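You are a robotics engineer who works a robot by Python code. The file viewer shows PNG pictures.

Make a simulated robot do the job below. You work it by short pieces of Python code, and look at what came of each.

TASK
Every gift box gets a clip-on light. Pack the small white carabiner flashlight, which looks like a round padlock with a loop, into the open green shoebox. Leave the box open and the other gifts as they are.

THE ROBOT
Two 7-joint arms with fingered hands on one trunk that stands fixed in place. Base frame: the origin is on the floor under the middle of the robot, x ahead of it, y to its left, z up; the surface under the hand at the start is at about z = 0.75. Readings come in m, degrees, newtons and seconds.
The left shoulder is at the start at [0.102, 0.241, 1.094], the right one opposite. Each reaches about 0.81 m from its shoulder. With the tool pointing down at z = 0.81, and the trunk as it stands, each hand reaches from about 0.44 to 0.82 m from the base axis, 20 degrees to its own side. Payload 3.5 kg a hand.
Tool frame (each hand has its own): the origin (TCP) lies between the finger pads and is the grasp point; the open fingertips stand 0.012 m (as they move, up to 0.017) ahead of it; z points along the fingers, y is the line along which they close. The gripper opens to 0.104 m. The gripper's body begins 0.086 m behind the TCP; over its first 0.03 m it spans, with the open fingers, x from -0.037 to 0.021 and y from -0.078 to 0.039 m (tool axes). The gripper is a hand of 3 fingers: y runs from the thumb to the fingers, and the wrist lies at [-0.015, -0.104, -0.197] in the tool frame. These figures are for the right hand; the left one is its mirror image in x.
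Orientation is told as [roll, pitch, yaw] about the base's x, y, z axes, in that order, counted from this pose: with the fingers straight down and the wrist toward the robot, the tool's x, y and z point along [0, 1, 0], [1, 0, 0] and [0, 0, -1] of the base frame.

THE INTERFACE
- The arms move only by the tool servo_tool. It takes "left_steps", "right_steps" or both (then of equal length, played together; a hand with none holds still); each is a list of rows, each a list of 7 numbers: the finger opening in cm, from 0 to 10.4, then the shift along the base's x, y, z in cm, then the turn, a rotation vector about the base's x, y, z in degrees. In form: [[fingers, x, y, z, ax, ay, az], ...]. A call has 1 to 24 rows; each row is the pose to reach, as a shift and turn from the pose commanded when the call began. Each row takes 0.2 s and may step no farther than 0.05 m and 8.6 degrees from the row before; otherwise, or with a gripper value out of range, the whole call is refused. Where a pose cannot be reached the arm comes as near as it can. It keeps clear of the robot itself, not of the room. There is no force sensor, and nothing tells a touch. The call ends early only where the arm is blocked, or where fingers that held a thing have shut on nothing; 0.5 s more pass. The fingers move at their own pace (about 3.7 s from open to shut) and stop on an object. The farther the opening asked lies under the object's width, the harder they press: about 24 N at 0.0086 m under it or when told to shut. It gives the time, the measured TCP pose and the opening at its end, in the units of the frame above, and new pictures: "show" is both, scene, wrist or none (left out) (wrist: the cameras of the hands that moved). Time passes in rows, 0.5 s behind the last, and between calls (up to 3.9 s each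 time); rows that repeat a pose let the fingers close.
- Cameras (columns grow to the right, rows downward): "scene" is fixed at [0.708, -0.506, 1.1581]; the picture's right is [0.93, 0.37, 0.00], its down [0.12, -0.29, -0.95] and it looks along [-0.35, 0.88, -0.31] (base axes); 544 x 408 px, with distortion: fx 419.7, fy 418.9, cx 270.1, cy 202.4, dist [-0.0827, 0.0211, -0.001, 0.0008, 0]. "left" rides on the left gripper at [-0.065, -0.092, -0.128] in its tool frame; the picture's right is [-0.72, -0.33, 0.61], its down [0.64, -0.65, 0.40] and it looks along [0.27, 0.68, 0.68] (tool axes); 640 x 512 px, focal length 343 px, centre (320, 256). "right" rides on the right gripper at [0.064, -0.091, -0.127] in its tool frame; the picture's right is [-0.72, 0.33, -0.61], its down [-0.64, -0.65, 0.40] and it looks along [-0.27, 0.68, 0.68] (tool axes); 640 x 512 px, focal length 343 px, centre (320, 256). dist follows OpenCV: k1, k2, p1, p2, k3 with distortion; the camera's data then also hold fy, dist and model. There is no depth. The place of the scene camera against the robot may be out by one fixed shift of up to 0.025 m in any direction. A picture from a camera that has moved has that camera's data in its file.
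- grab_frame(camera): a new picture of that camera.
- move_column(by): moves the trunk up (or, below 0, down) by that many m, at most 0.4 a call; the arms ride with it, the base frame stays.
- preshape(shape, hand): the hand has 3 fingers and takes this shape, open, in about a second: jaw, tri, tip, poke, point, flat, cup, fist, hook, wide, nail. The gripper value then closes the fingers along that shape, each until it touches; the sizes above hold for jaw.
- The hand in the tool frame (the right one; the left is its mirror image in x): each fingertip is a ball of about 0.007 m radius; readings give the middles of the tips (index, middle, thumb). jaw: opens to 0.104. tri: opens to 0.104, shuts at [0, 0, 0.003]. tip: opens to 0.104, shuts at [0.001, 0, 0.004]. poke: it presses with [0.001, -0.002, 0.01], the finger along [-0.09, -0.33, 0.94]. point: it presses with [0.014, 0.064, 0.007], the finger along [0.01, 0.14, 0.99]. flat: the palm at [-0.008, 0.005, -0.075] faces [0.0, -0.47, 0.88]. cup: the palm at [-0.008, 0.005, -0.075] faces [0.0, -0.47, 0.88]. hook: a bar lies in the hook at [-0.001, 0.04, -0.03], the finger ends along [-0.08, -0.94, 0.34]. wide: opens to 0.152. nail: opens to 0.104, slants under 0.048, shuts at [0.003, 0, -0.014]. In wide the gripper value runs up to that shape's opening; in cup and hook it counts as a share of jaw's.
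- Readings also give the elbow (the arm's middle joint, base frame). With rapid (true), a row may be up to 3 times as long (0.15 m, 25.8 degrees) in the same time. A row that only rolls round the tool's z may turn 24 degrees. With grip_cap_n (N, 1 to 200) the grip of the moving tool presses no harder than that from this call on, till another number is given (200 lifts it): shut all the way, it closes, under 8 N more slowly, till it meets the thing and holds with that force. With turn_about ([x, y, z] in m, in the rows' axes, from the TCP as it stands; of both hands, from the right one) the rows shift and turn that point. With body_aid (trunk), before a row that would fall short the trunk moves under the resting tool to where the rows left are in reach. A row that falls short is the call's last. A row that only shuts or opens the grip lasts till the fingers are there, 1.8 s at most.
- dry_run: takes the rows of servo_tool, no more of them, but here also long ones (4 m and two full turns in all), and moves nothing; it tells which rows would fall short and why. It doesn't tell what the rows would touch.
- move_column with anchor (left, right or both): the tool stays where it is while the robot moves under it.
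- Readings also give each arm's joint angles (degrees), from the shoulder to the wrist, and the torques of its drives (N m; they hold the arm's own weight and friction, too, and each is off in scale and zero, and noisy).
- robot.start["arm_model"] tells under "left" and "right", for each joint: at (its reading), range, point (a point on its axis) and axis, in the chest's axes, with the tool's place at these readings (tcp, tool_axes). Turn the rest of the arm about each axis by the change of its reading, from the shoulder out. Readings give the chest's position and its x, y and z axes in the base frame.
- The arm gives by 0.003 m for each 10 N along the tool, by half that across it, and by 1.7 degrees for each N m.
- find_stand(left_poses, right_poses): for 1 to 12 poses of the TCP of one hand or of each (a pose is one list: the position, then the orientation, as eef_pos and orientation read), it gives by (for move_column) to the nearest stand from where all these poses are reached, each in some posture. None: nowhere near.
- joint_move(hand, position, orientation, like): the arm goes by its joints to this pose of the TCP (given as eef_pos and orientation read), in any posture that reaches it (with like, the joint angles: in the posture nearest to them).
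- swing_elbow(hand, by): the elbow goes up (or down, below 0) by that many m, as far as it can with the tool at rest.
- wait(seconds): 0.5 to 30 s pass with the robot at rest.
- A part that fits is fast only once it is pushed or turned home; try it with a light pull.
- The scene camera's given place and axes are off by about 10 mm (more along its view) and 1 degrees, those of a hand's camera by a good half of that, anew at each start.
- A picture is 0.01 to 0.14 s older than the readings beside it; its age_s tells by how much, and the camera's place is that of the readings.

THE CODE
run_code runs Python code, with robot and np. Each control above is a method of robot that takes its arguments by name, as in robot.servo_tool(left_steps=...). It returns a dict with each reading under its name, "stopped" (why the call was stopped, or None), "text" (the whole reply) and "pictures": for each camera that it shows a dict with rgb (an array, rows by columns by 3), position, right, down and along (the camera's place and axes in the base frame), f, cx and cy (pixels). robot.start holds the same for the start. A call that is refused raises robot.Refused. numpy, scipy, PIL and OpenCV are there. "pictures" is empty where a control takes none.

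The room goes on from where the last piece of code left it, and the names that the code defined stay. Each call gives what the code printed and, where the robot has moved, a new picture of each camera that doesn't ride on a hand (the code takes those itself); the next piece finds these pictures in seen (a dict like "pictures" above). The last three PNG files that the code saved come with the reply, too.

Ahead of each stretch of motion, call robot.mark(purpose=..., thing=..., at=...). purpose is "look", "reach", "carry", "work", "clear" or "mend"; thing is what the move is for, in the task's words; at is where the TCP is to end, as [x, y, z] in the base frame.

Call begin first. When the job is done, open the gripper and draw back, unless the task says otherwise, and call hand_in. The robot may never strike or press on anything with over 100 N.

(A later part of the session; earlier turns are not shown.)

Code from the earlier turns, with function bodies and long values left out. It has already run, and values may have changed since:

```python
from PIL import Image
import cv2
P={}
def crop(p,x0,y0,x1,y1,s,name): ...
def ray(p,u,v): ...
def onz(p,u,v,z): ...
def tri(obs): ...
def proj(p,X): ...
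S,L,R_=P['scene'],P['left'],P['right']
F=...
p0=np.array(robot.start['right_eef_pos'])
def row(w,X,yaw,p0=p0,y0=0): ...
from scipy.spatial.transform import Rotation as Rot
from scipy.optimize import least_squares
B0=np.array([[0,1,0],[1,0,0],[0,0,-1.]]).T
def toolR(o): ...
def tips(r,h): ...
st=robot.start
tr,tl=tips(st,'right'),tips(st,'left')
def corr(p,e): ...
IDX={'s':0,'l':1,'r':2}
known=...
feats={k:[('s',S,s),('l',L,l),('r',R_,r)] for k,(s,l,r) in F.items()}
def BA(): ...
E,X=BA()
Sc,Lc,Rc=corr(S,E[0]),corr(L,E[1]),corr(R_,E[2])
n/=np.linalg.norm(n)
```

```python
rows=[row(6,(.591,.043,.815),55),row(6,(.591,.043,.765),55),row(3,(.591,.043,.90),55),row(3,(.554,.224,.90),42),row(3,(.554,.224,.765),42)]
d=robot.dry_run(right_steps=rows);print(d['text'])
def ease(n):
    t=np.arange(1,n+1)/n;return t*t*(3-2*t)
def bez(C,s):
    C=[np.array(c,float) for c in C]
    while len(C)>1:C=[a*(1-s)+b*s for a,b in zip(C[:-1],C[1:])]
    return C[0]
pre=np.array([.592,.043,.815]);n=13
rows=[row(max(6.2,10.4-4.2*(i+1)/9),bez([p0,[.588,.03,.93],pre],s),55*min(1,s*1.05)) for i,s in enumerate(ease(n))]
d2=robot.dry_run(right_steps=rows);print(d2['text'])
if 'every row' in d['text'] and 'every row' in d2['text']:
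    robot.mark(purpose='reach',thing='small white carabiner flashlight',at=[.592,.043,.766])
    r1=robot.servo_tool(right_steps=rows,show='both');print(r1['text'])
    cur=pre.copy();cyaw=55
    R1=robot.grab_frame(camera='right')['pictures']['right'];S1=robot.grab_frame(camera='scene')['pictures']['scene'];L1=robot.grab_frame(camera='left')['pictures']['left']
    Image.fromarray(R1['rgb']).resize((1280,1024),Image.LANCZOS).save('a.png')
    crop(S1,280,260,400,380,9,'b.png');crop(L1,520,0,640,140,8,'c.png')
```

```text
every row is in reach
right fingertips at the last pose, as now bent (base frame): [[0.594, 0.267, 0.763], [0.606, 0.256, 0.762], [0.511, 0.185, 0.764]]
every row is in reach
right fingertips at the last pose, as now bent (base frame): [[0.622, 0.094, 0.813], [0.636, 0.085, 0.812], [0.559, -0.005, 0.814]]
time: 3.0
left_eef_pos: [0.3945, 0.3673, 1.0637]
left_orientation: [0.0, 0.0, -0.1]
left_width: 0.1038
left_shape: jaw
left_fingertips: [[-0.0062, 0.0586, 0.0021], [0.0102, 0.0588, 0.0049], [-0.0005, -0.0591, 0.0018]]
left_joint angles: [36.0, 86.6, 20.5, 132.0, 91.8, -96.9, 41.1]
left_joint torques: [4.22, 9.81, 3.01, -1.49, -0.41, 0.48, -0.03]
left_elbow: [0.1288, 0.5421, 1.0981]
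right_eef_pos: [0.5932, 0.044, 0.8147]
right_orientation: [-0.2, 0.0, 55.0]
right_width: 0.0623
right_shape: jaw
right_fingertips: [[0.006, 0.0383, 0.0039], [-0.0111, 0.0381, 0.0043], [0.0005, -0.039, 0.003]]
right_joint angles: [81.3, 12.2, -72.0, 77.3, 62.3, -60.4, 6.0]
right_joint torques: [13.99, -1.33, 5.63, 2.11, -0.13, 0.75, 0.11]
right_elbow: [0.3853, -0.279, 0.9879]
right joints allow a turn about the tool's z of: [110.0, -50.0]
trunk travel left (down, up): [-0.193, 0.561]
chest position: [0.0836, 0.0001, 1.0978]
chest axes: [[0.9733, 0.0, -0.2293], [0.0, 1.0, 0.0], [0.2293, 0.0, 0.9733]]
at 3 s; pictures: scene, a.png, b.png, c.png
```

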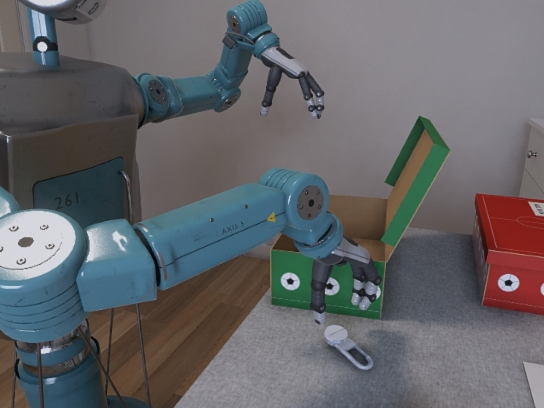

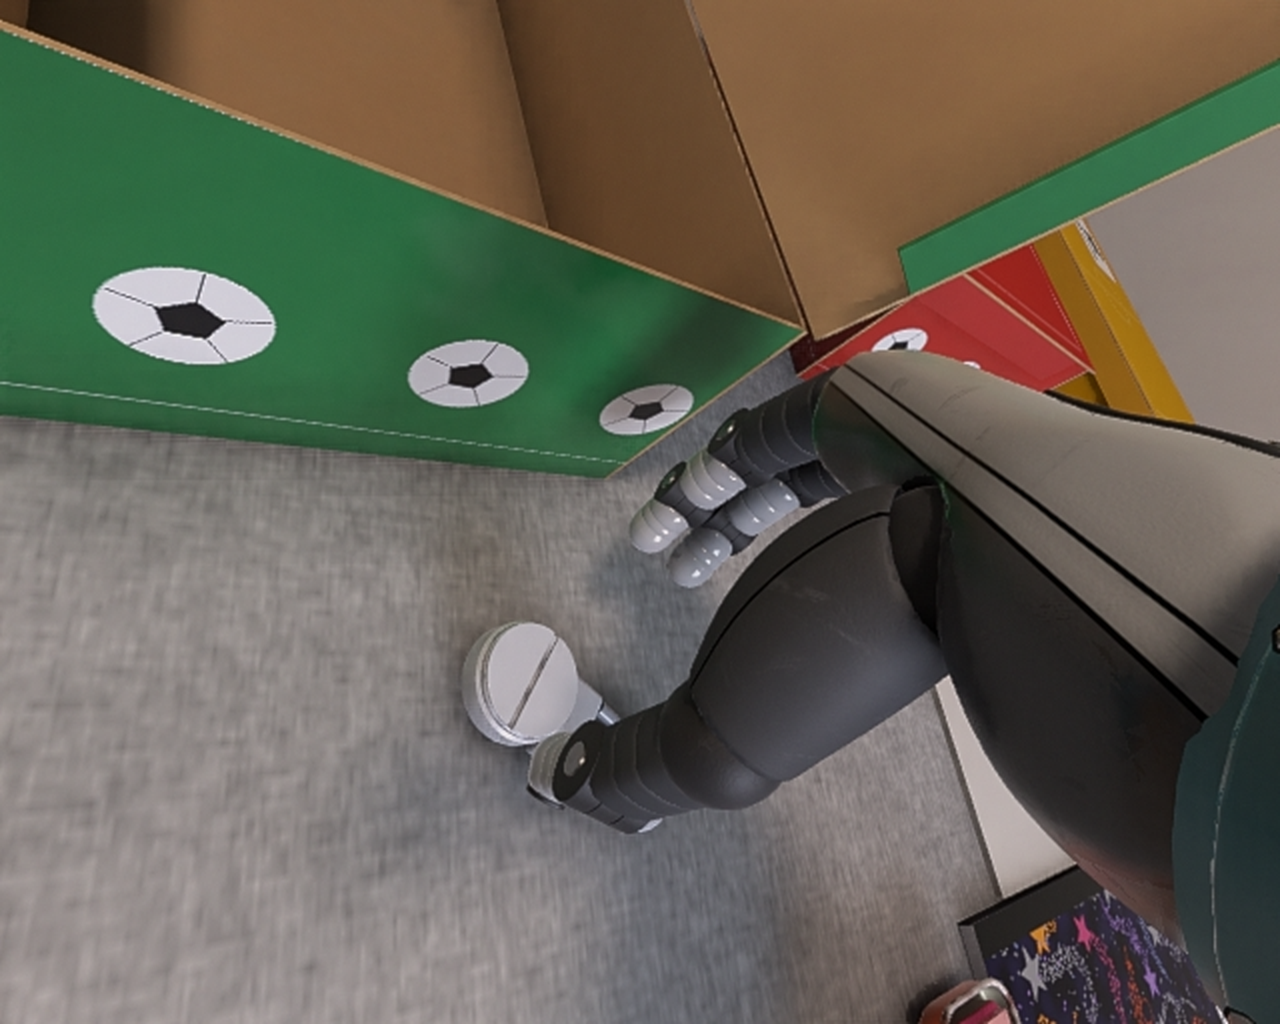

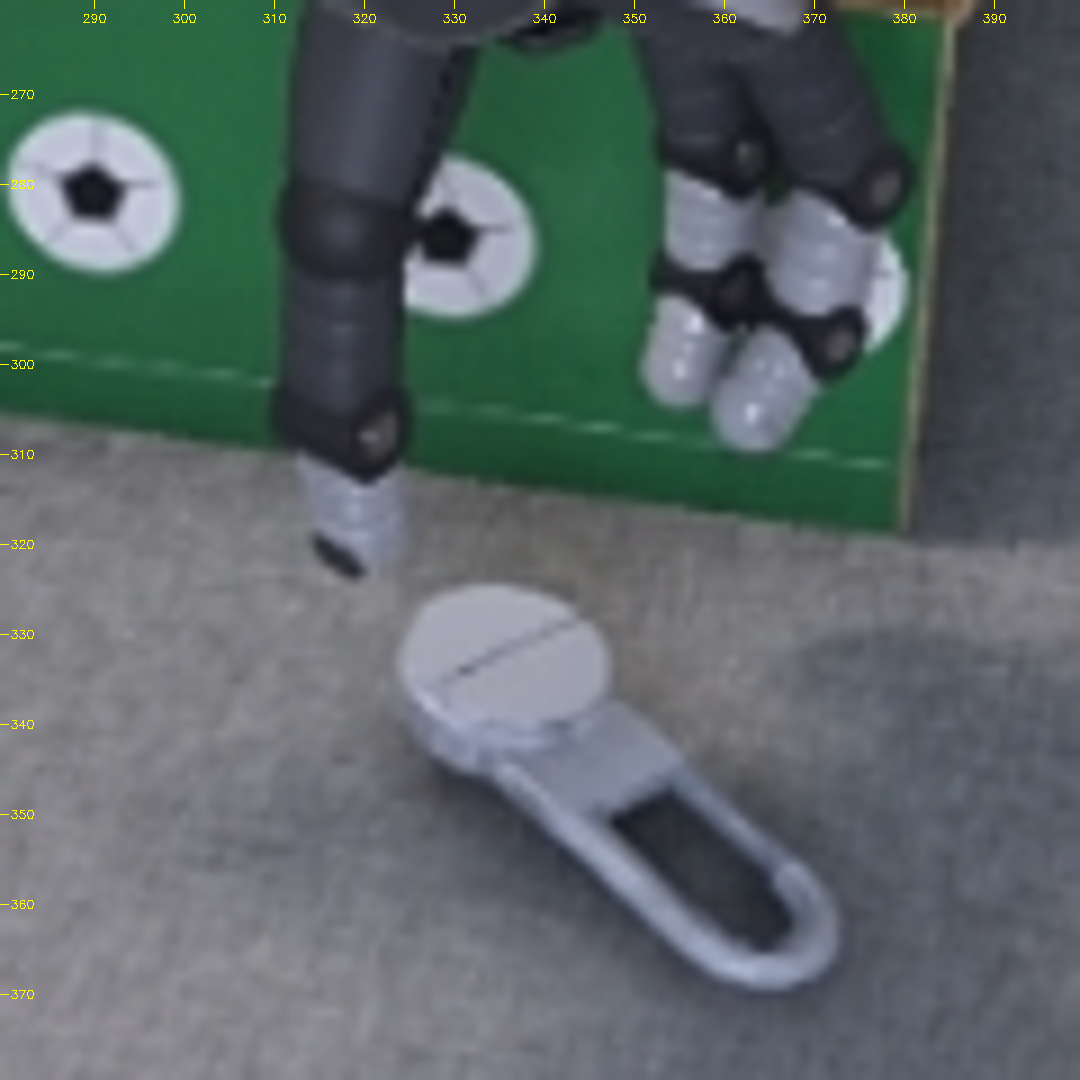

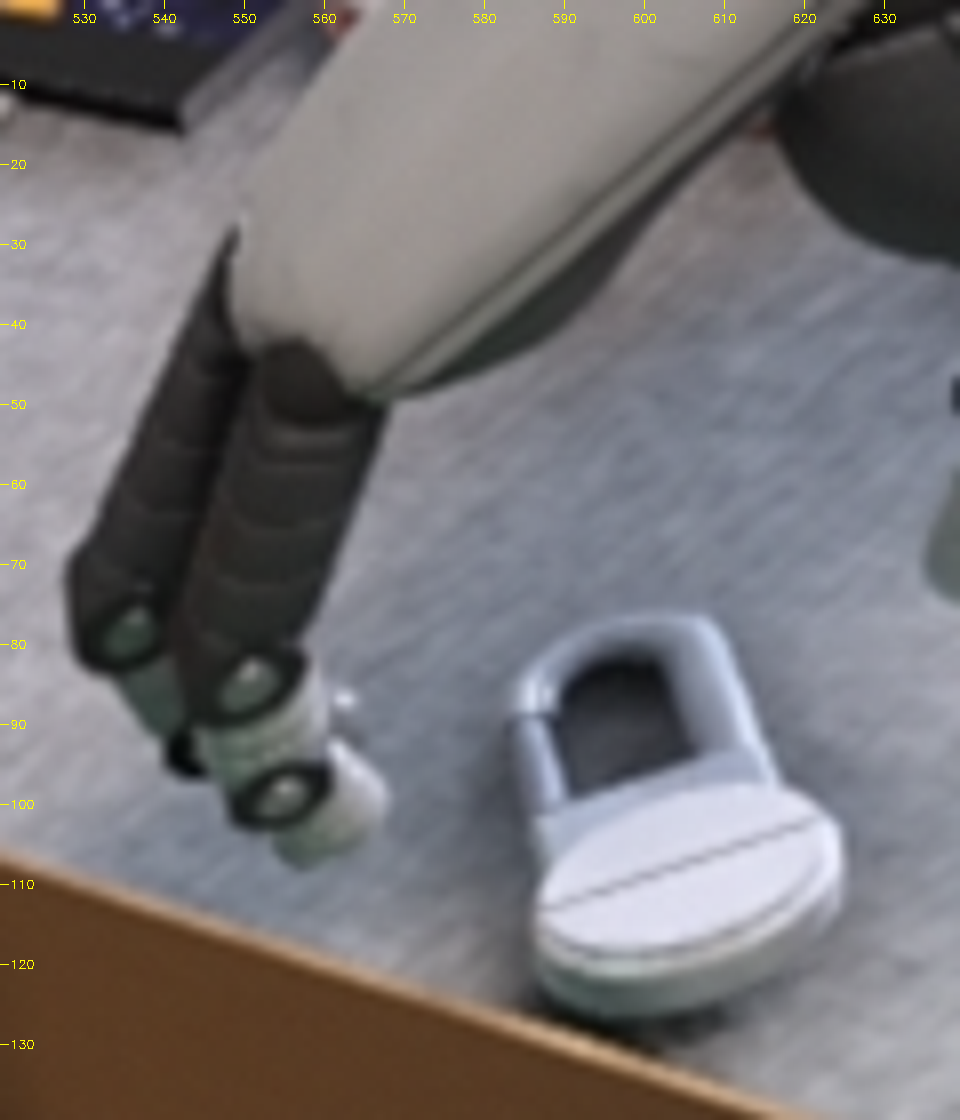

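```python
t1=tips(r1,'right')
print('pred scene',[proj(corr(S1,E[0]),t) for t in t1]);print('pred right',[proj(corr(R1,E[2]),t) for t in t1],proj(corr(R1,E[2]),X['slotA']),proj(corr(R1,E[2]),X['slotB']));print('pred left',[proj(corr(L1,E[1]),t) for t in t1])
known+=[('s',S1,t1[0],(355,300.6),.7),('s',S1,t1[1],(363,305.2),.7),('s',S1,t1[2],(319.3,318.5),.8),
('r',R1,t1[0],(325.5,265.5),1.2),('r',R1,t1[1],(344.7,282.5),1.2),('l',L1,t1[0],(561.5,98.8),1.5)]
feats['slotA'].append(('r',R1,(279.5,318.7)));feats['slotB'].append(('r',R1,(254.5,364)))
feats['boxbot'].append(('r',R1,(303.5,238.7)));feats['ballg'].append(('r',R1,(324,205)));feats['boxrim_fr'].append(('r',R1,(402,164.5)))
feats['ball1']=[('s',S1,(289.8,280.8)),('r',R1,(95.5,159.5))];feats['ball2']=[('s',S1,(329,285.8)),('r',R1,(235.5,187.3))]
E,X=BA()
Sc,Lc,Rc=corr(S1,E[0]),corr(L1,E[1]),corr(R1,E[2])
print('table pts',onz(Rc,0,208,X['boxbot'][2]),'near corner',onz(Sc,271,249.5,X['boxrim_fr'][2]))
print('centre',(X['slotA']+X['slotB'])/2)
crop(R1,220,240,380,420,6,'a.png')
```

```text
pred scene [array([355.3697, 300.7466]), array([363.0203, 305.8961]), array([319.4861, 317.5844])]
pred right [array([322.5959, 260.4694]), array([341.7177, 278.4861]), array([277.5966, 378.723 ])] [276.5081 313.5062] [252.7594 357.8987]
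pred left [array([561.0976, 100.9851]), array([559.3437,  91.2925]), array([645.5642,  66.2991])]
cost 45.83848216022138 68
[[-0.0059 -0.0112  0.004  -0.0056 -0.0062 -0.0009]
 [-0.0014  0.0036 -0.0111  0.0068  0.0024  0.0003]
 [-0.0002  0.001  -0.0152  0.0024  0.0022 -0.0108]]
slotA [0.6009 0.0551 0.7711] [0.0007 0.0006 0.001 ]
slotB [0.5819 0.0277 0.7704] [0.0007 0.0005 0.0011]
gate [0.6418 0.0204 0.7575] [0.0008 0.0008 0.0012]
plateA [0.6227 0.0378 0.7614] [0.0008 0.0007 0.0012]
plateB [0.6092 0.0173 0.7616] [0.0008 0.0007 0.0012]
boxrim_fr [0.6451 0.1324 0.8593] [0.0008 0.0007 0.0007]
boxbot [0.6461 0.1317 0.7512] [0.001  0.0011 0.0014]
farlid [0.6052 0.4712 0.8584] [0.0017 0.0018 0.0019]
farnear [0.4158 0.4518 0.8558] [0.0013 0.0016 0.0022]
nb [0.8627 0.0898 0.7525] [0.0015 0.0018 0.0018]
ballg [0.6265 0.1297 0.803 ] [0.0009 0.001  0.0011]
ballr [0.8501 0.2431 0.8032] [0.0016 0.0023 0.0019]
ball1 [0.4896 0.1123 0.8041] [0.0006 0.002  0.0022]
ball2 [0.5573 0.1208 0.8037] [0.0009 0.0015 0.0016]
table pts [0.4584 0.1086 0.7512] near corner [0.455  0.1098 0.8593]
centre [0.5914 0.0414 0.7707]
at 3 s; pictures: a.png
```

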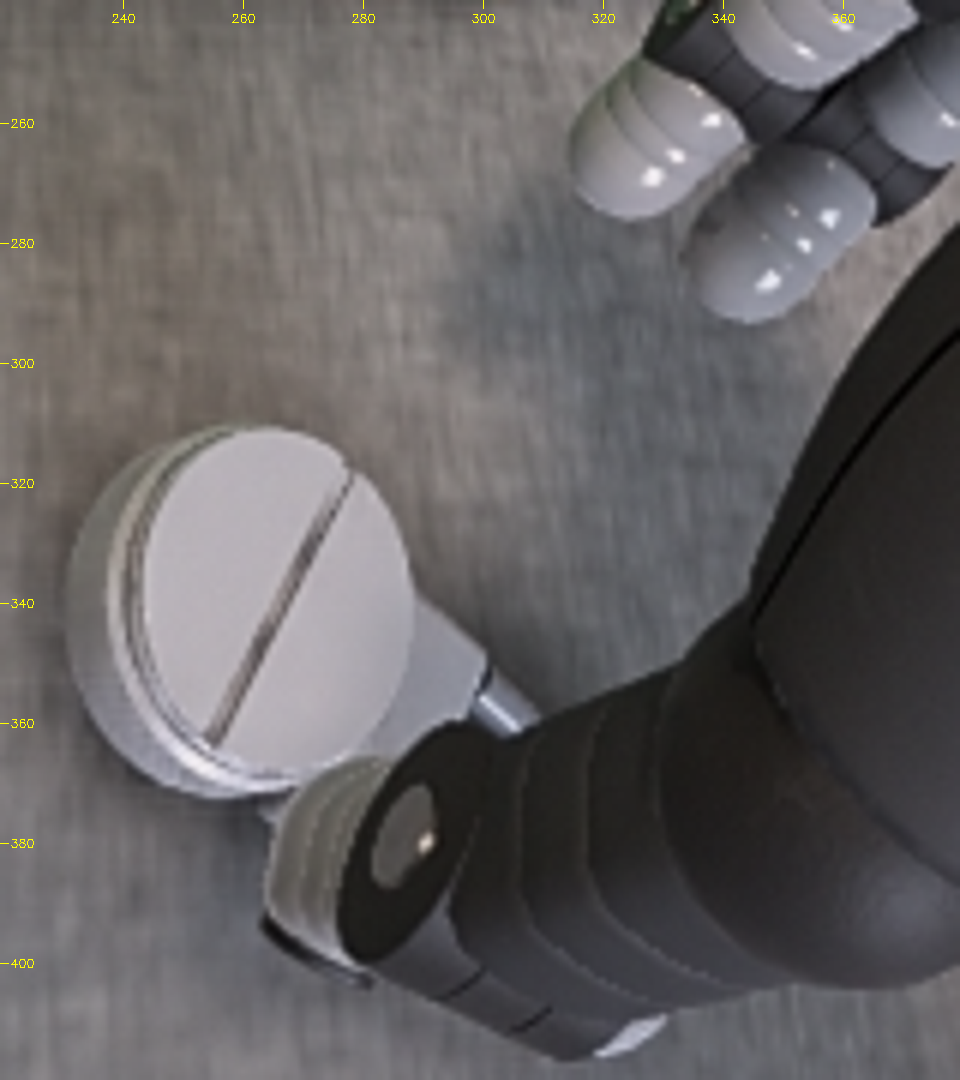

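```python
g=np.array([.5895,.0413,.7648])
robot.mark(purpose='reach',thing='small white carabiner flashlight',at=g.tolist())
rows=[row(6.2-.9*s,bez([cur,[g[0],g[1],.79],g],s),55,cur,55) for s in ease(6)]
rows+=[row(0,g,55,cur,55)]
r2=robot.servo_tool(right_steps=rows,grip_cap_n=10,show='both');cur=g.copy()
def brief(r):print({k:r[k] for k in ['stopped','time','right_eef_pos','right_orientation','right_width','right_fingertips','right_elbow','right_joint angles','right_joint torques']})
brief(r2)
def snap(box=(280,280,400,390),lb=(520,20,640,150),s=8):
    Rp,Sp,Lp=[robot.grab_frame(camera=c)['pictures'][c] for c in('right','scene','left')]
    Image.fromarray(Rp['rgb']).resize((1280,1024),Image.LANCZOS).save('a.png');crop(Sp,*box,1000//(box[2]-box[0]),'b.png');crop(Lp,*lb,1000//(lb[2]-lb[0]),'c.png');return Rp,Sp,Lp
R2,S2,L2=snap()
```

```text
{'stopped': None, 'time': 6.2, 'right_eef_pos': [0.5904, 0.0421, 0.7661], 'right_orientation': [-0.2, 0.0, 55.0], 'right_width': 0.0285, 'right_fingertips': [[0.0063, 0.0223, 0.0041], [-0.0107, 0.0198, 0.005], [-0.0003, -0.0232, 0.0029]], 'right_elbow': [0.3728, -0.2753, 0.9655], 'right_joint angles': [76.4, 11.8, -73.5, 74.4, 59.4, -55.5, 4.0], 'right_joint torques': [14.48, -1.72, 5.31, 2.76, -0.04, 0.68, 0.14]}
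at 6 s; pictures: scene, a.png, b.png, c.png
```

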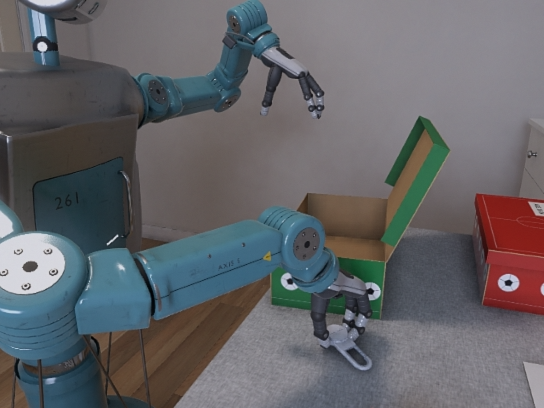

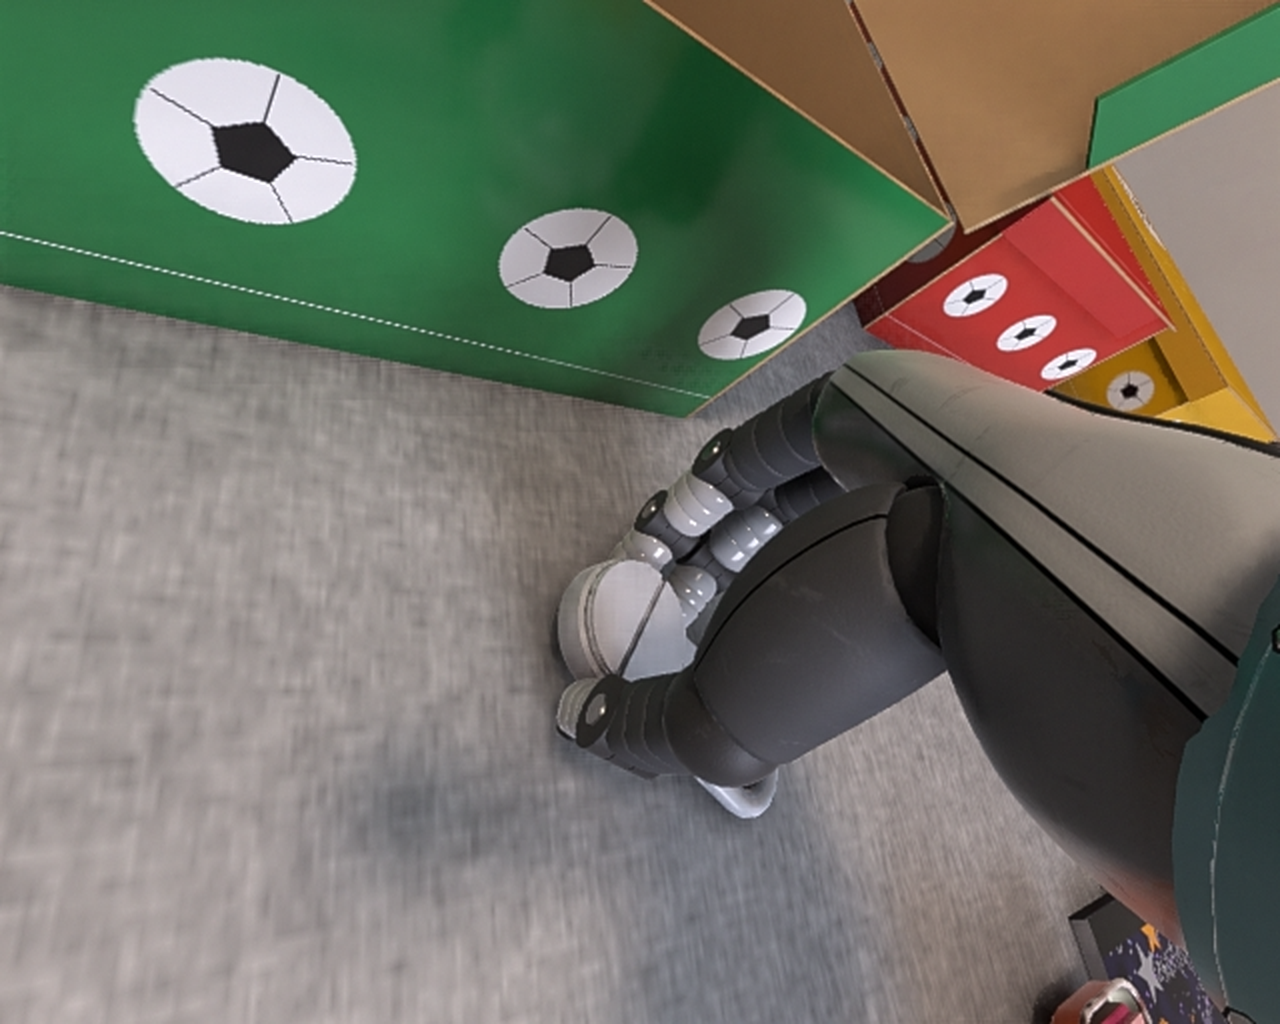

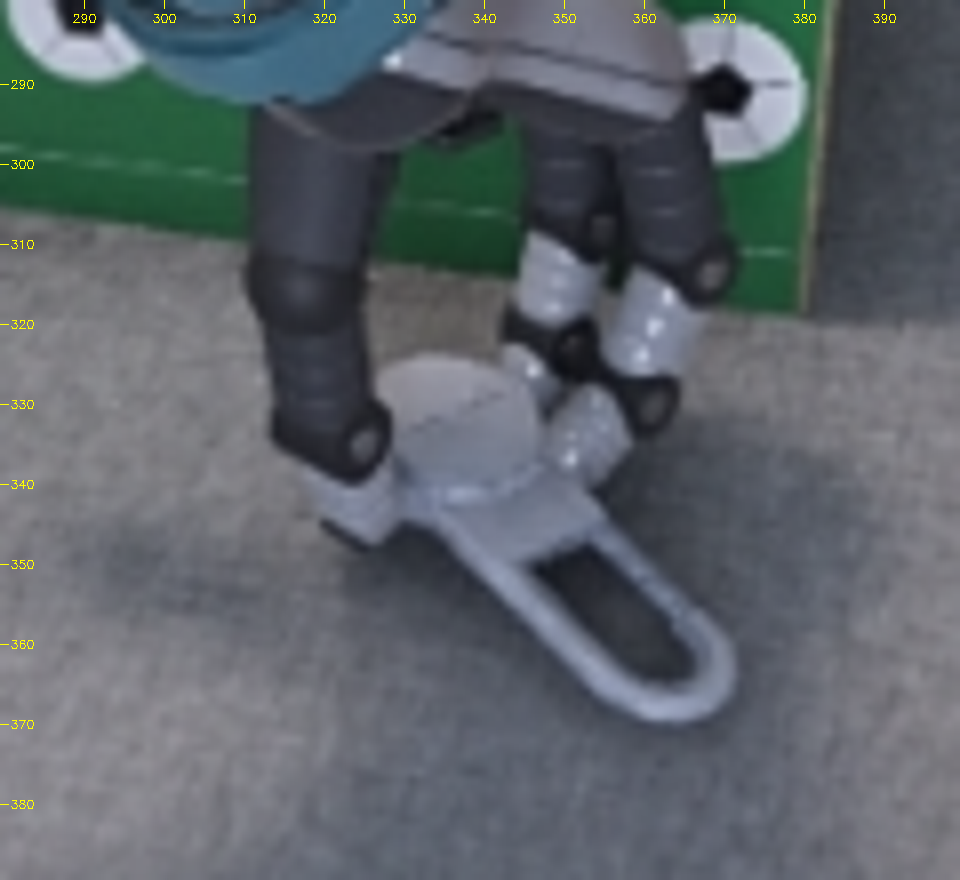

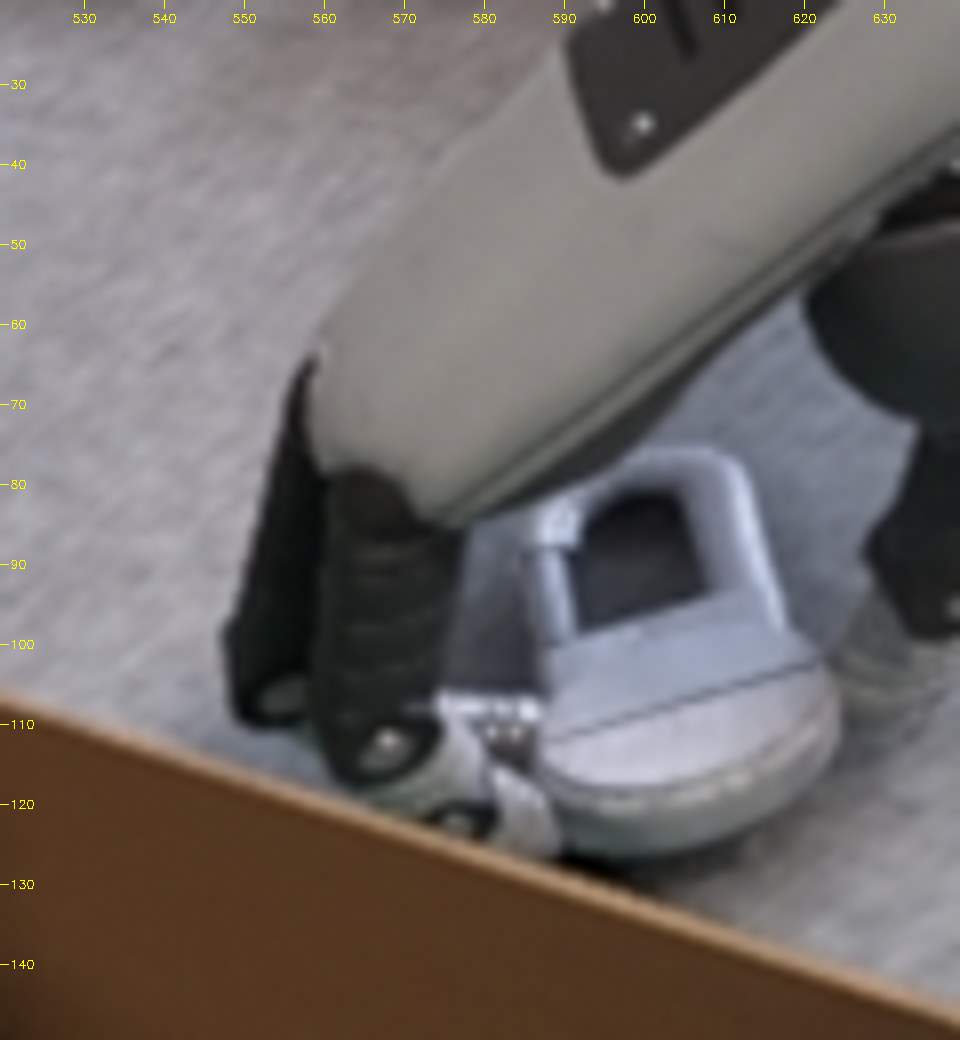

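```python
over=np.array([.553,.224,.875])
C=[cur,[cur[0],cur[1],.87],[.56,.03,.97],[.525,.15,.95],[.55,.224,.95],over]
def arc(C,n):
    ss=np.linspace(0,1,400);pts=np.array([bez(C,s) for s in ss]);l=np.r_[0,np.cumsum(np.linalg.norm(np.diff(pts,axis=0),axis=1))]
    return [(bez(C,np.interp(e*l[-1],l,ss)),e) for e in ease(n)]
A0=np.array([.455,.110]);u=X['boxrim_fr'][:2]-A0;print(np.linalg.norm(u));u/=np.linalg.norm(u);v=np.array([-u[1],u[0]])
def uv(p):return np.array([(p[:2]-A0)@u,(p[:2]-A0)@v,p[2]])
rows=[]
for p,e in arc(C,16):
    yaw=55-13*np.clip((e-.1)/.7,0,1);Rm=toolR([0,0,yaw]);rows.append(row(0,p,yaw,cur,55))
    print(p,round(yaw),'finger',uv(p+Rm@[0,.05,0]),'loop',uv(p+Rm@[-.076,0,.012]))
print(robot.dry_run(right_steps=rows+[row(0,[.553,.224,.768],42,cur,55)])['text'])
```

```text
0.19143177576644263
[0.5895 0.0413 0.7688] 55 finger [ 0.1588 -0.0466  0.7688] loop [ 0.1823 -0.1345  0.7568]
[0.5893 0.0412 0.7802] 55 finger [ 0.1586 -0.0466  0.7802] loop [ 0.182  -0.1345  0.7682]
[0.5884 0.0412 0.7978] 55 finger [ 0.1577 -0.0466  0.7978] loop [ 0.1812 -0.1345  0.7858]
[0.5863 0.0416 0.8206] 54 finger [ 0.1563 -0.0465  0.8206] loop [ 0.1782 -0.1349  0.8086]
[0.5824 0.0437 0.8473] 53 finger [ 0.1537 -0.0449  0.8473] loop [ 0.1733 -0.1337  0.8353]
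[0.5763 0.0496 0.8762] 51 finger [ 0.1492 -0.0392  0.8762] loop [ 0.1665 -0.1285  0.8642]
[0.5678 0.0629 0.9043] 49 finger [ 0.1434 -0.0261  0.9043] loop [ 0.158  -0.1159  0.8923]
[0.5584 0.0858 0.9263] 48 finger [ 0.1377 -0.0034  0.9263] loop [ 0.1496 -0.0936  0.9143]
[0.5507 0.1158 0.9382] 46 finger [0.1345 0.0262 0.9382] loop [ 0.1437 -0.0643  0.9262]
[0.5464 0.1477 0.9406] 44 finger [0.1348 0.0571 0.9406] loop [ 0.1413 -0.0336  0.9286]
[0.5454 0.1773 0.9352] 43 finger [0.1381 0.0856 0.9352] loop [ 0.1422 -0.0053  0.9232]
[0.5471 0.2014 0.9233] 42 finger [0.1429 0.1089 0.9233] loop [0.146  0.018  0.9113]
[0.5499 0.2165 0.9066] 42 finger [0.1475 0.1236 0.9066] loop [0.1506 0.0327 0.8946]
[0.552  0.2226 0.8902] 42 finger [0.1503 0.1294 0.8902] loop [0.1534 0.0384 0.8782]
[0.5528 0.2239 0.879 ] 42 finger [0.1513 0.1306 0.879 ] loop [0.1544 0.0397 0.867 ]
[0.553 0.224 0.875] 42 finger [0.1515 0.1307 0.875 ] loop [0.1546 0.0397 0.863 ]
every row is in reach
right fingertips at the last pose, as now bent (base frame): [[0.566, 0.244, 0.765], [0.576, 0.229, 0.765], [0.537, 0.209, 0.766]]
at 6 s; pictures: scene
```

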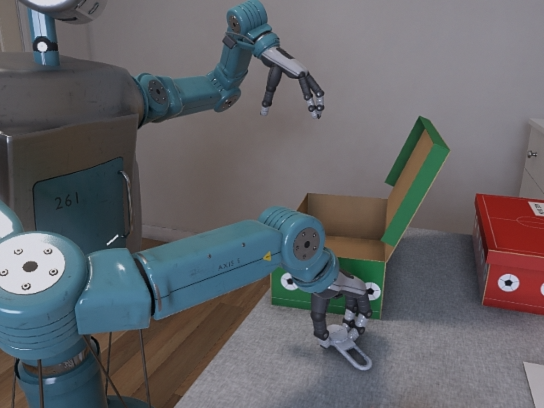

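```python
robot.mark(purpose='carry',thing='small white carabiner flashlight',at=[.553,.224,.768])
r3=robot.servo_tool(right_steps=rows,show='both');cur=over.copy();cyaw=42;brief(r3)
R3,S3,L3=snap((210,100,410,300),(360,40,640,290))
```

```text
{'stopped': 'stopped in row 8 (right hand): the held thing left the tool; the commanded pose is now the measured one', 'time': 8.2, 'right_eef_pos': [0.56, 0.0833, 0.9245], 'right_orientation': [-0.2, 0.0, 47.7], 'right_width': 0.011, 'right_fingertips': [[0.0059, 0.0117, 0.0045], [-0.0118, 0.0118, 0.0039], [0.0004, -0.0125, 0.0026]], 'right_elbow': [0.3998, -0.252, 1.0436], 'right_joint angles': [91.8, 7.6, -69.7, 85.7, 60.6, -74.2, 26.0], 'right_joint torques': [14.35, -1.08, 5.8, 1.35, -0.35, 0.58, 0.14]}
at 8 s; pictures: scene, a.png, b.png, c.png
```

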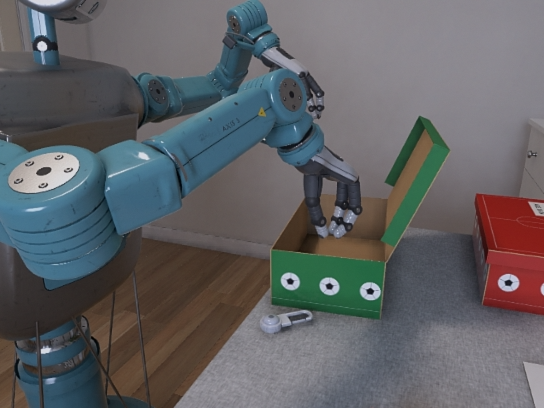

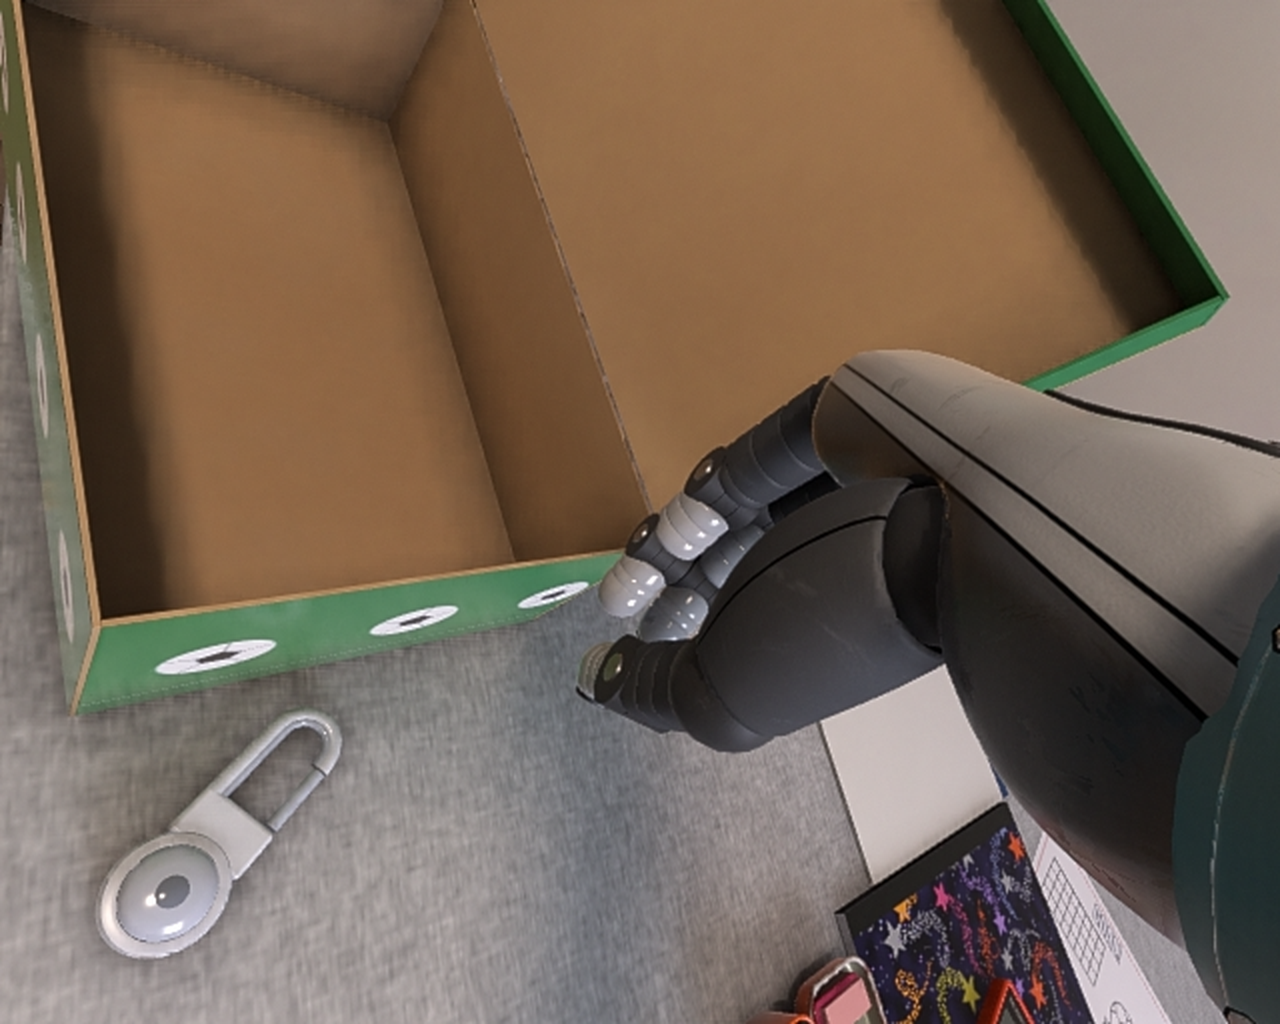

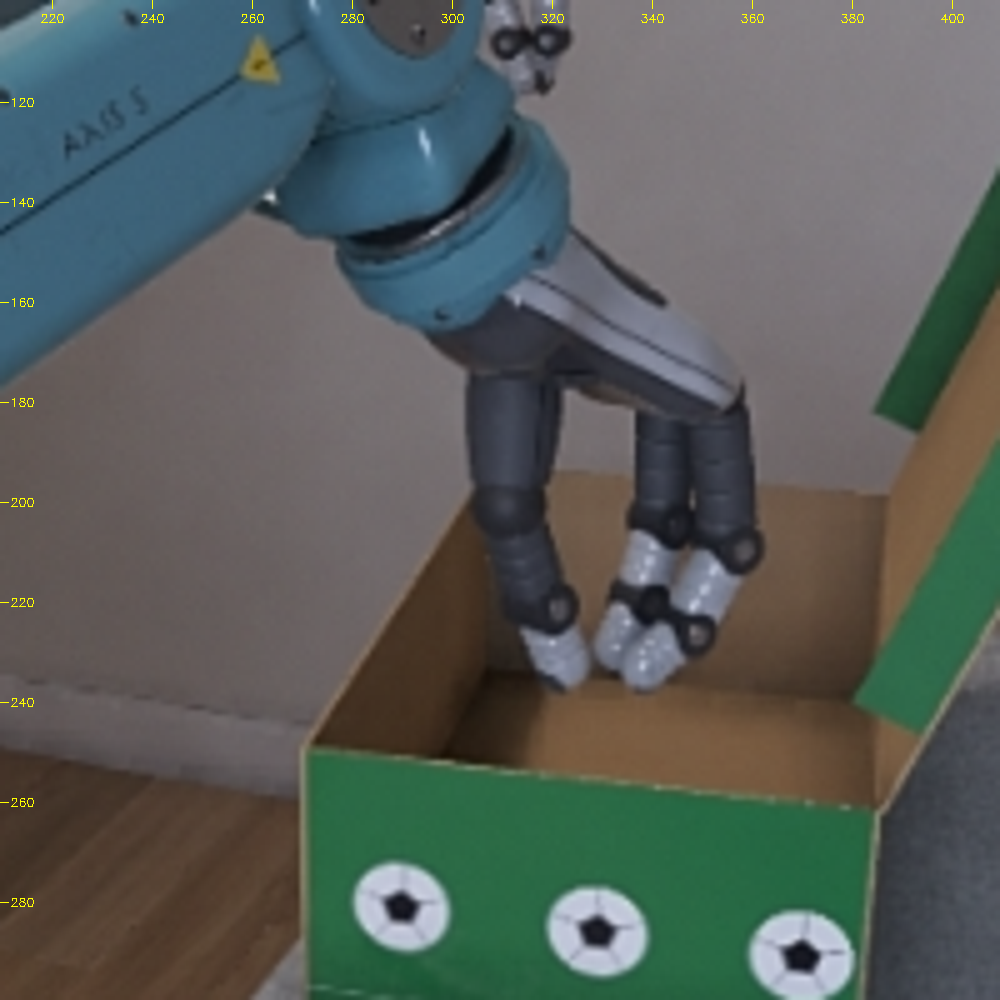

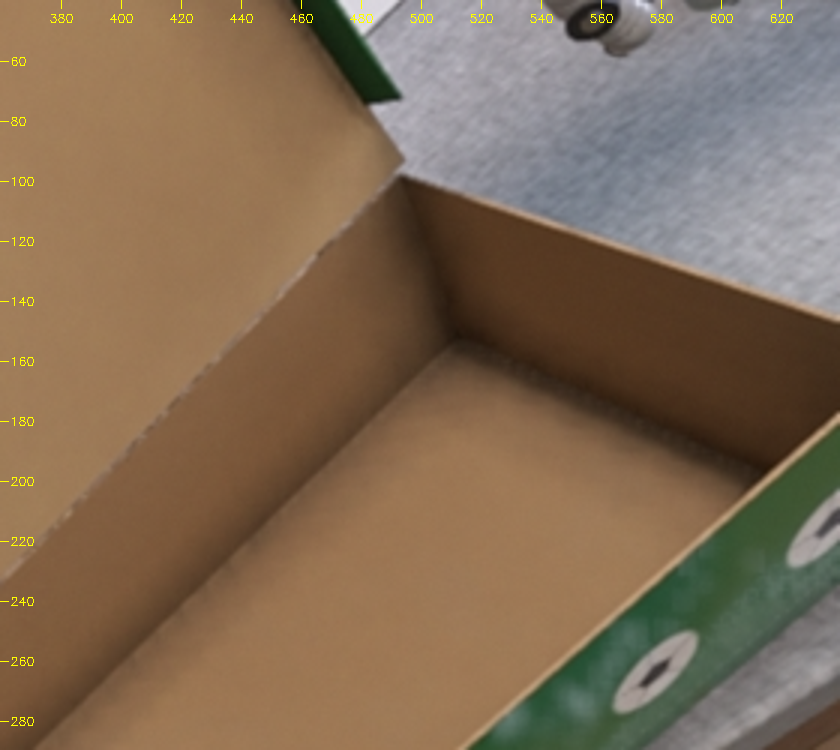

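```python
def avg(c,n=6):
    ps=[robot.grab_frame(camera=c)['pictures'][c] for _ in range(n)];p=dict(ps[-1]);p['rgb']=np.mean([q['rgb'] for q in ps],0).round().astype(np.uint8);return p
R3=avg('right');S3=avg('scene')
crop(R3,35,340,185,490,7,'a.png');crop(S3,245,295,325,345,14,'b.png');crop(R2,265,250,400,420,7,'c.png')
Rc,Sc=corr(R3,E[2]),corr(S3,E[0])
print('box check',proj(Rc,[.455,.1098,.8593]),tri([(Rc,50,312),(Sc,271,249.5)]),tri([(Rc,37,357),(Sc,272,304.5)]))
for z in (.76,.765):print(onz(Rc,83,447,z),onz(Rc,166,361,z))
print('after grip slot',tri([(corr(R2,E[2]),333.5,290),(corr(S2,E[0]),342.8,327.5),(corr(L2,E[1]),587.7,112)]),tri([(corr(R2,E[2]),310,337),(corr(S2,E[0]),327,336),(corr(L2,E[1]),622,102.2)]))
```

```text
box check [ 49.8293 313.8202] (array([0.4549, 0.1107, 0.859 ]), [0.0002, 0.0002]) (array([0.4559, 0.1113, 0.7484]), [0.0004, 0.0004])
[0.4802 0.0466 0.76  ] [0.5364 0.0936 0.76  ]
[0.4795 0.0467 0.765 ] [0.5349 0.0929 0.765 ]
after grip slot (array([0.599 , 0.055 , 0.7728]), [0.0008, 0.0009, 0.0014]) (array([0.5803, 0.0288, 0.7706]), [0.0004, 0.0008, 0.001])
at 8 s; pictures: a.png, b.png, c.png
```

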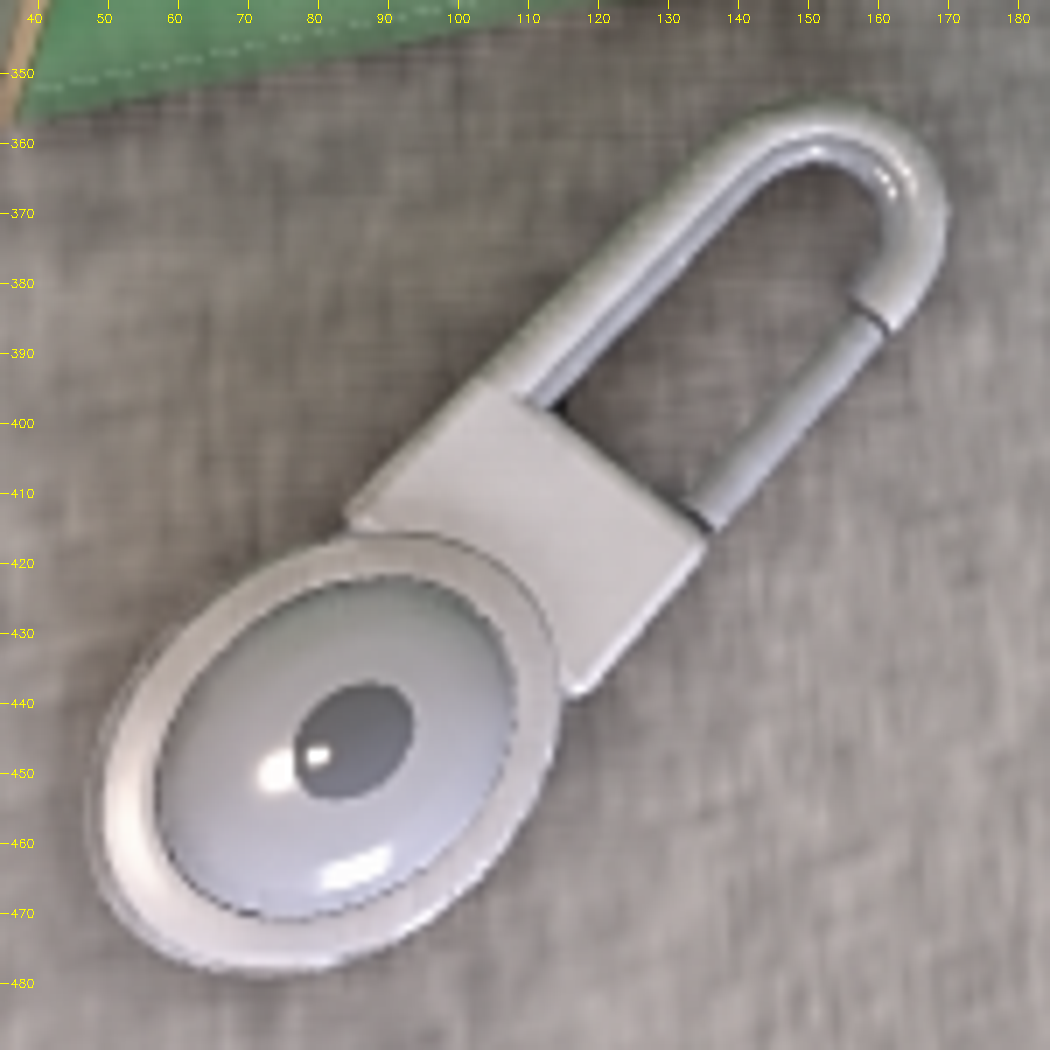

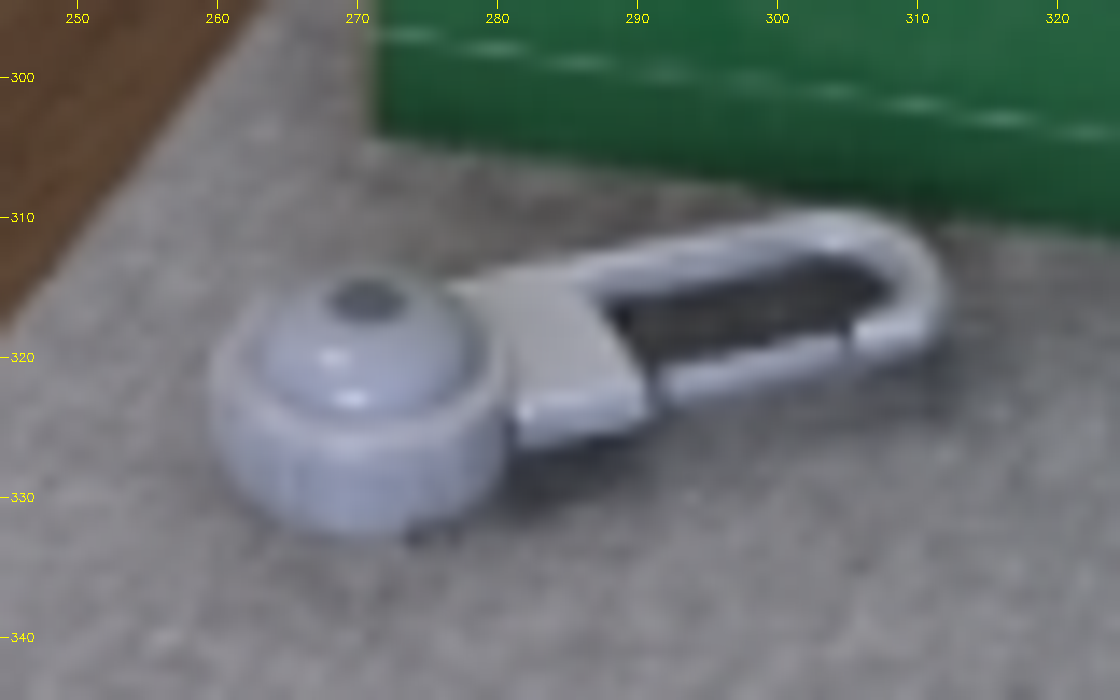

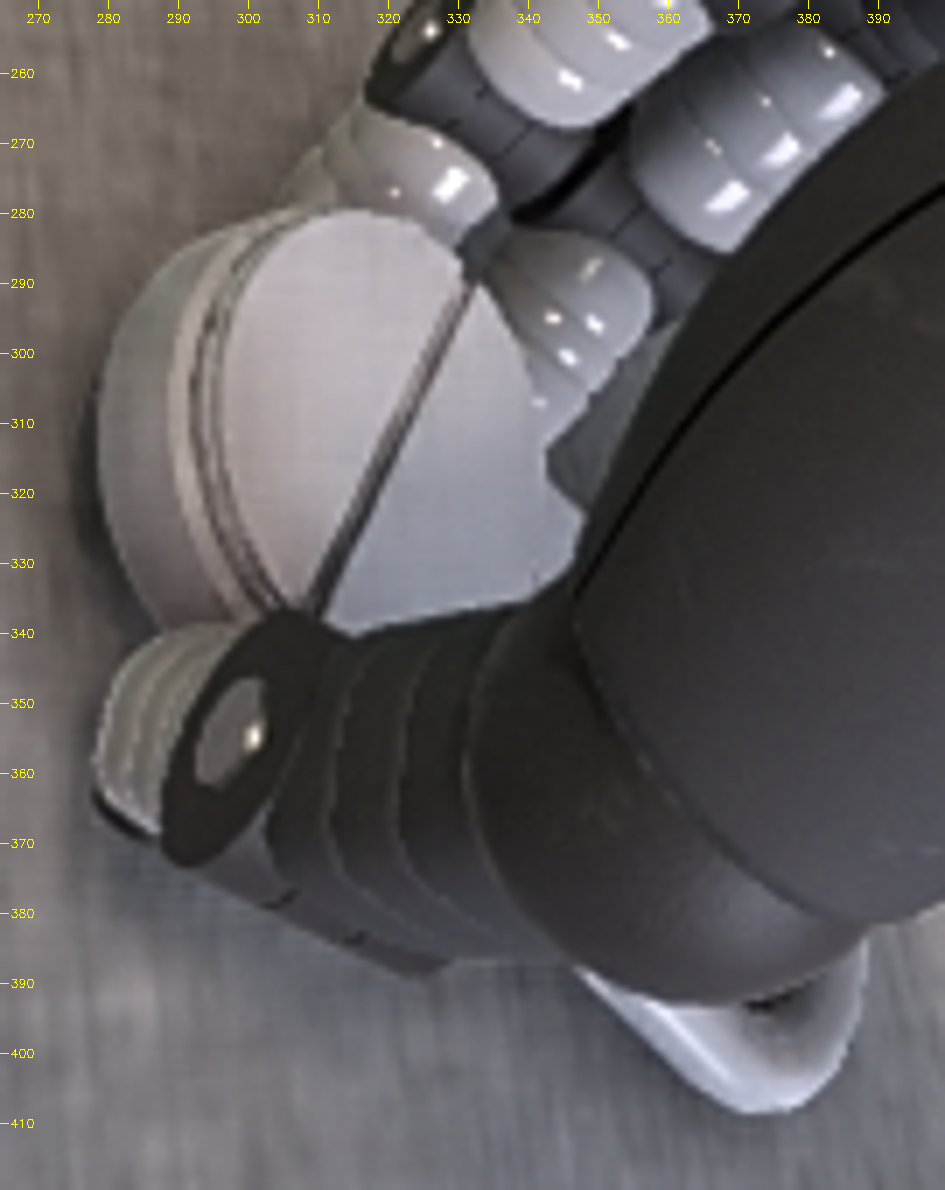

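```python
G={'dome':((85.2,445.3),(270.8,316)),'plateR':((135,416.7),(290.5,322)),'plateL':((103.5,393.7),(285,314.6)),'plateR0':((116.5,438.5),(281.5,323.5)),'gate':((158.7,385),(305,318.5))}
for k,(a,b) in G.items():print(k,tri([(Rc,*a),(Sc,*b)]))
def circ(pts):
    pts=np.array(pts)[:,:2];s=np.linalg.lstsq(np.c_[2*pts,np.ones(len(pts))],(pts**2).sum(1),rcond=None)[0];return s[:2],np.sqrt(s[2]+s[0]**2+s[1]**2)
ring=[(49.3,455),(60,430),(91,415.5),(108,423),(114.7,440),(106,462),(90,475),(72,478.7),(55,471)]
for z in(.760,.763,.766):
    print(z,circ([onz(Rc,*q,z) for q in ring]),circ([onz(Sc,*q,z) for q in[(259.5,321),(263,325),(270,326.6),(277,325),(281.2,320.3)]]))
for z in (.750,.752):print('bottom',onz(Sc,270.3,333,z),onz(Sc,270.3,326.6,.764))
print('table edge',onz(Sc,245,318,.75),onz(Sc,264,295,.75),onz(Sc,175,407,.75))
```

```text
dome (array([0.4799, 0.0473, 0.7698]), [0.0003, 0.0003])
plateR (array([0.5113, 0.0572, 0.7599]), [0.0006, 0.0006])
plateL (array([0.4933, 0.0779, 0.7568]), [0.0002, 0.0002])
plateR0 (array([0.4992, 0.0462, 0.7609]), [0.0002, 0.0002])
gate (array([0.5298, 0.0763, 0.7592]), [0.0, 0.0])
0.76 (array([0.4805, 0.047 ]), np.float64(0.018070395561428077)) (array([0.4778, 0.0493]), np.float64(0.0180861397573457))
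0.763 (array([0.4802, 0.0471]), np.float64(0.017889745936226213)) (array([0.4794, 0.0452]), np.float64(0.01795298423149742))
0.766 (array([0.4798, 0.0471]), np.float64(0.017709096311032065)) (array([0.481 , 0.0412]), np.float64(0.01781982870565422))
bottom [0.486  0.0292 0.75  ] [0.4868 0.0272 0.764 ]
bottom [0.487  0.0267 0.752 ] [0.4868 0.0272 0.764 ]
table edge [0.4298 0.0523 0.75  ] [0.431  0.1341 0.75  ] [ 0.4315 -0.1635  0.75  ]
at 8 s; pictures: none, as the robot has not moved
```

```python
cur=np.array(r3['right_eef_pos']);cyaw=47.7
for yaw in(-42,-48,130):
    rows=[row(5,(.48,.047,.89),yaw,cur,cyaw),row(5,(.48,.047,.80),yaw,cur,cyaw),row(5,(.48,.047,.761),yaw,cur,cyaw),row(3,(.48,.047,.90),yaw,cur,cyaw),row(3,(.553,.2,.90),25,cur,cyaw),row(3,(.553,.2,.765),25,cur,cyaw)]
    print(yaw,robot.dry_run(right_steps=rows)['text'])
# hand outline in the tool frame from the start picture (plane x_tool=0)
S0c=corr(S,E[0]);Rm=toolR([0,0,0])
for q in[(208,33),(213,42),(225,50),(240,54),(249,57),(243,80),(239,97),(275,70),(193,25)]:
    o,d=ray(S0c,*q);Xp=o+d*((p0[1]-.008)-o[1])/d[1];print(q,Rm.T@(Xp-p0))
```

```text
-42 every row is in reach
right fingertips at the last pose, as now bent (base frame): [[0.56, 0.209, 0.761], [0.565, 0.193, 0.761], [0.544, 0.195, 0.762]]
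-48 every row is in reach
right fingertips at the last pose, as now bent (base frame): [[0.56, 0.209, 0.761], [0.565, 0.193, 0.761], [0.544, 0.195, 0.762]]
130 every row is in reach
right fingertips at the last pose, as now bent (base frame): [[0.56, 0.209, 0.761], [0.565, 0.193, 0.761], [0.544, 0.195, 0.762]]
(208, 33) [-0.008  -0.0794 -0.1142]
(213, 42) [-0.008  -0.0741 -0.1055]
(225, 50) [-0.008  -0.0609 -0.0976]
(240, 54) [-0.008  -0.0445 -0.0936]
(249, 57) [-0.008  -0.0349 -0.0907]
(243, 80) [-0.008  -0.0418 -0.0689]
(239, 97) [-0.008  -0.0466 -0.0522]
(275, 70) [-0.008  -0.0078 -0.0786]
(193, 25) [-0.008  -0.0964 -0.1224]
at 8 s; pictures: scene
```

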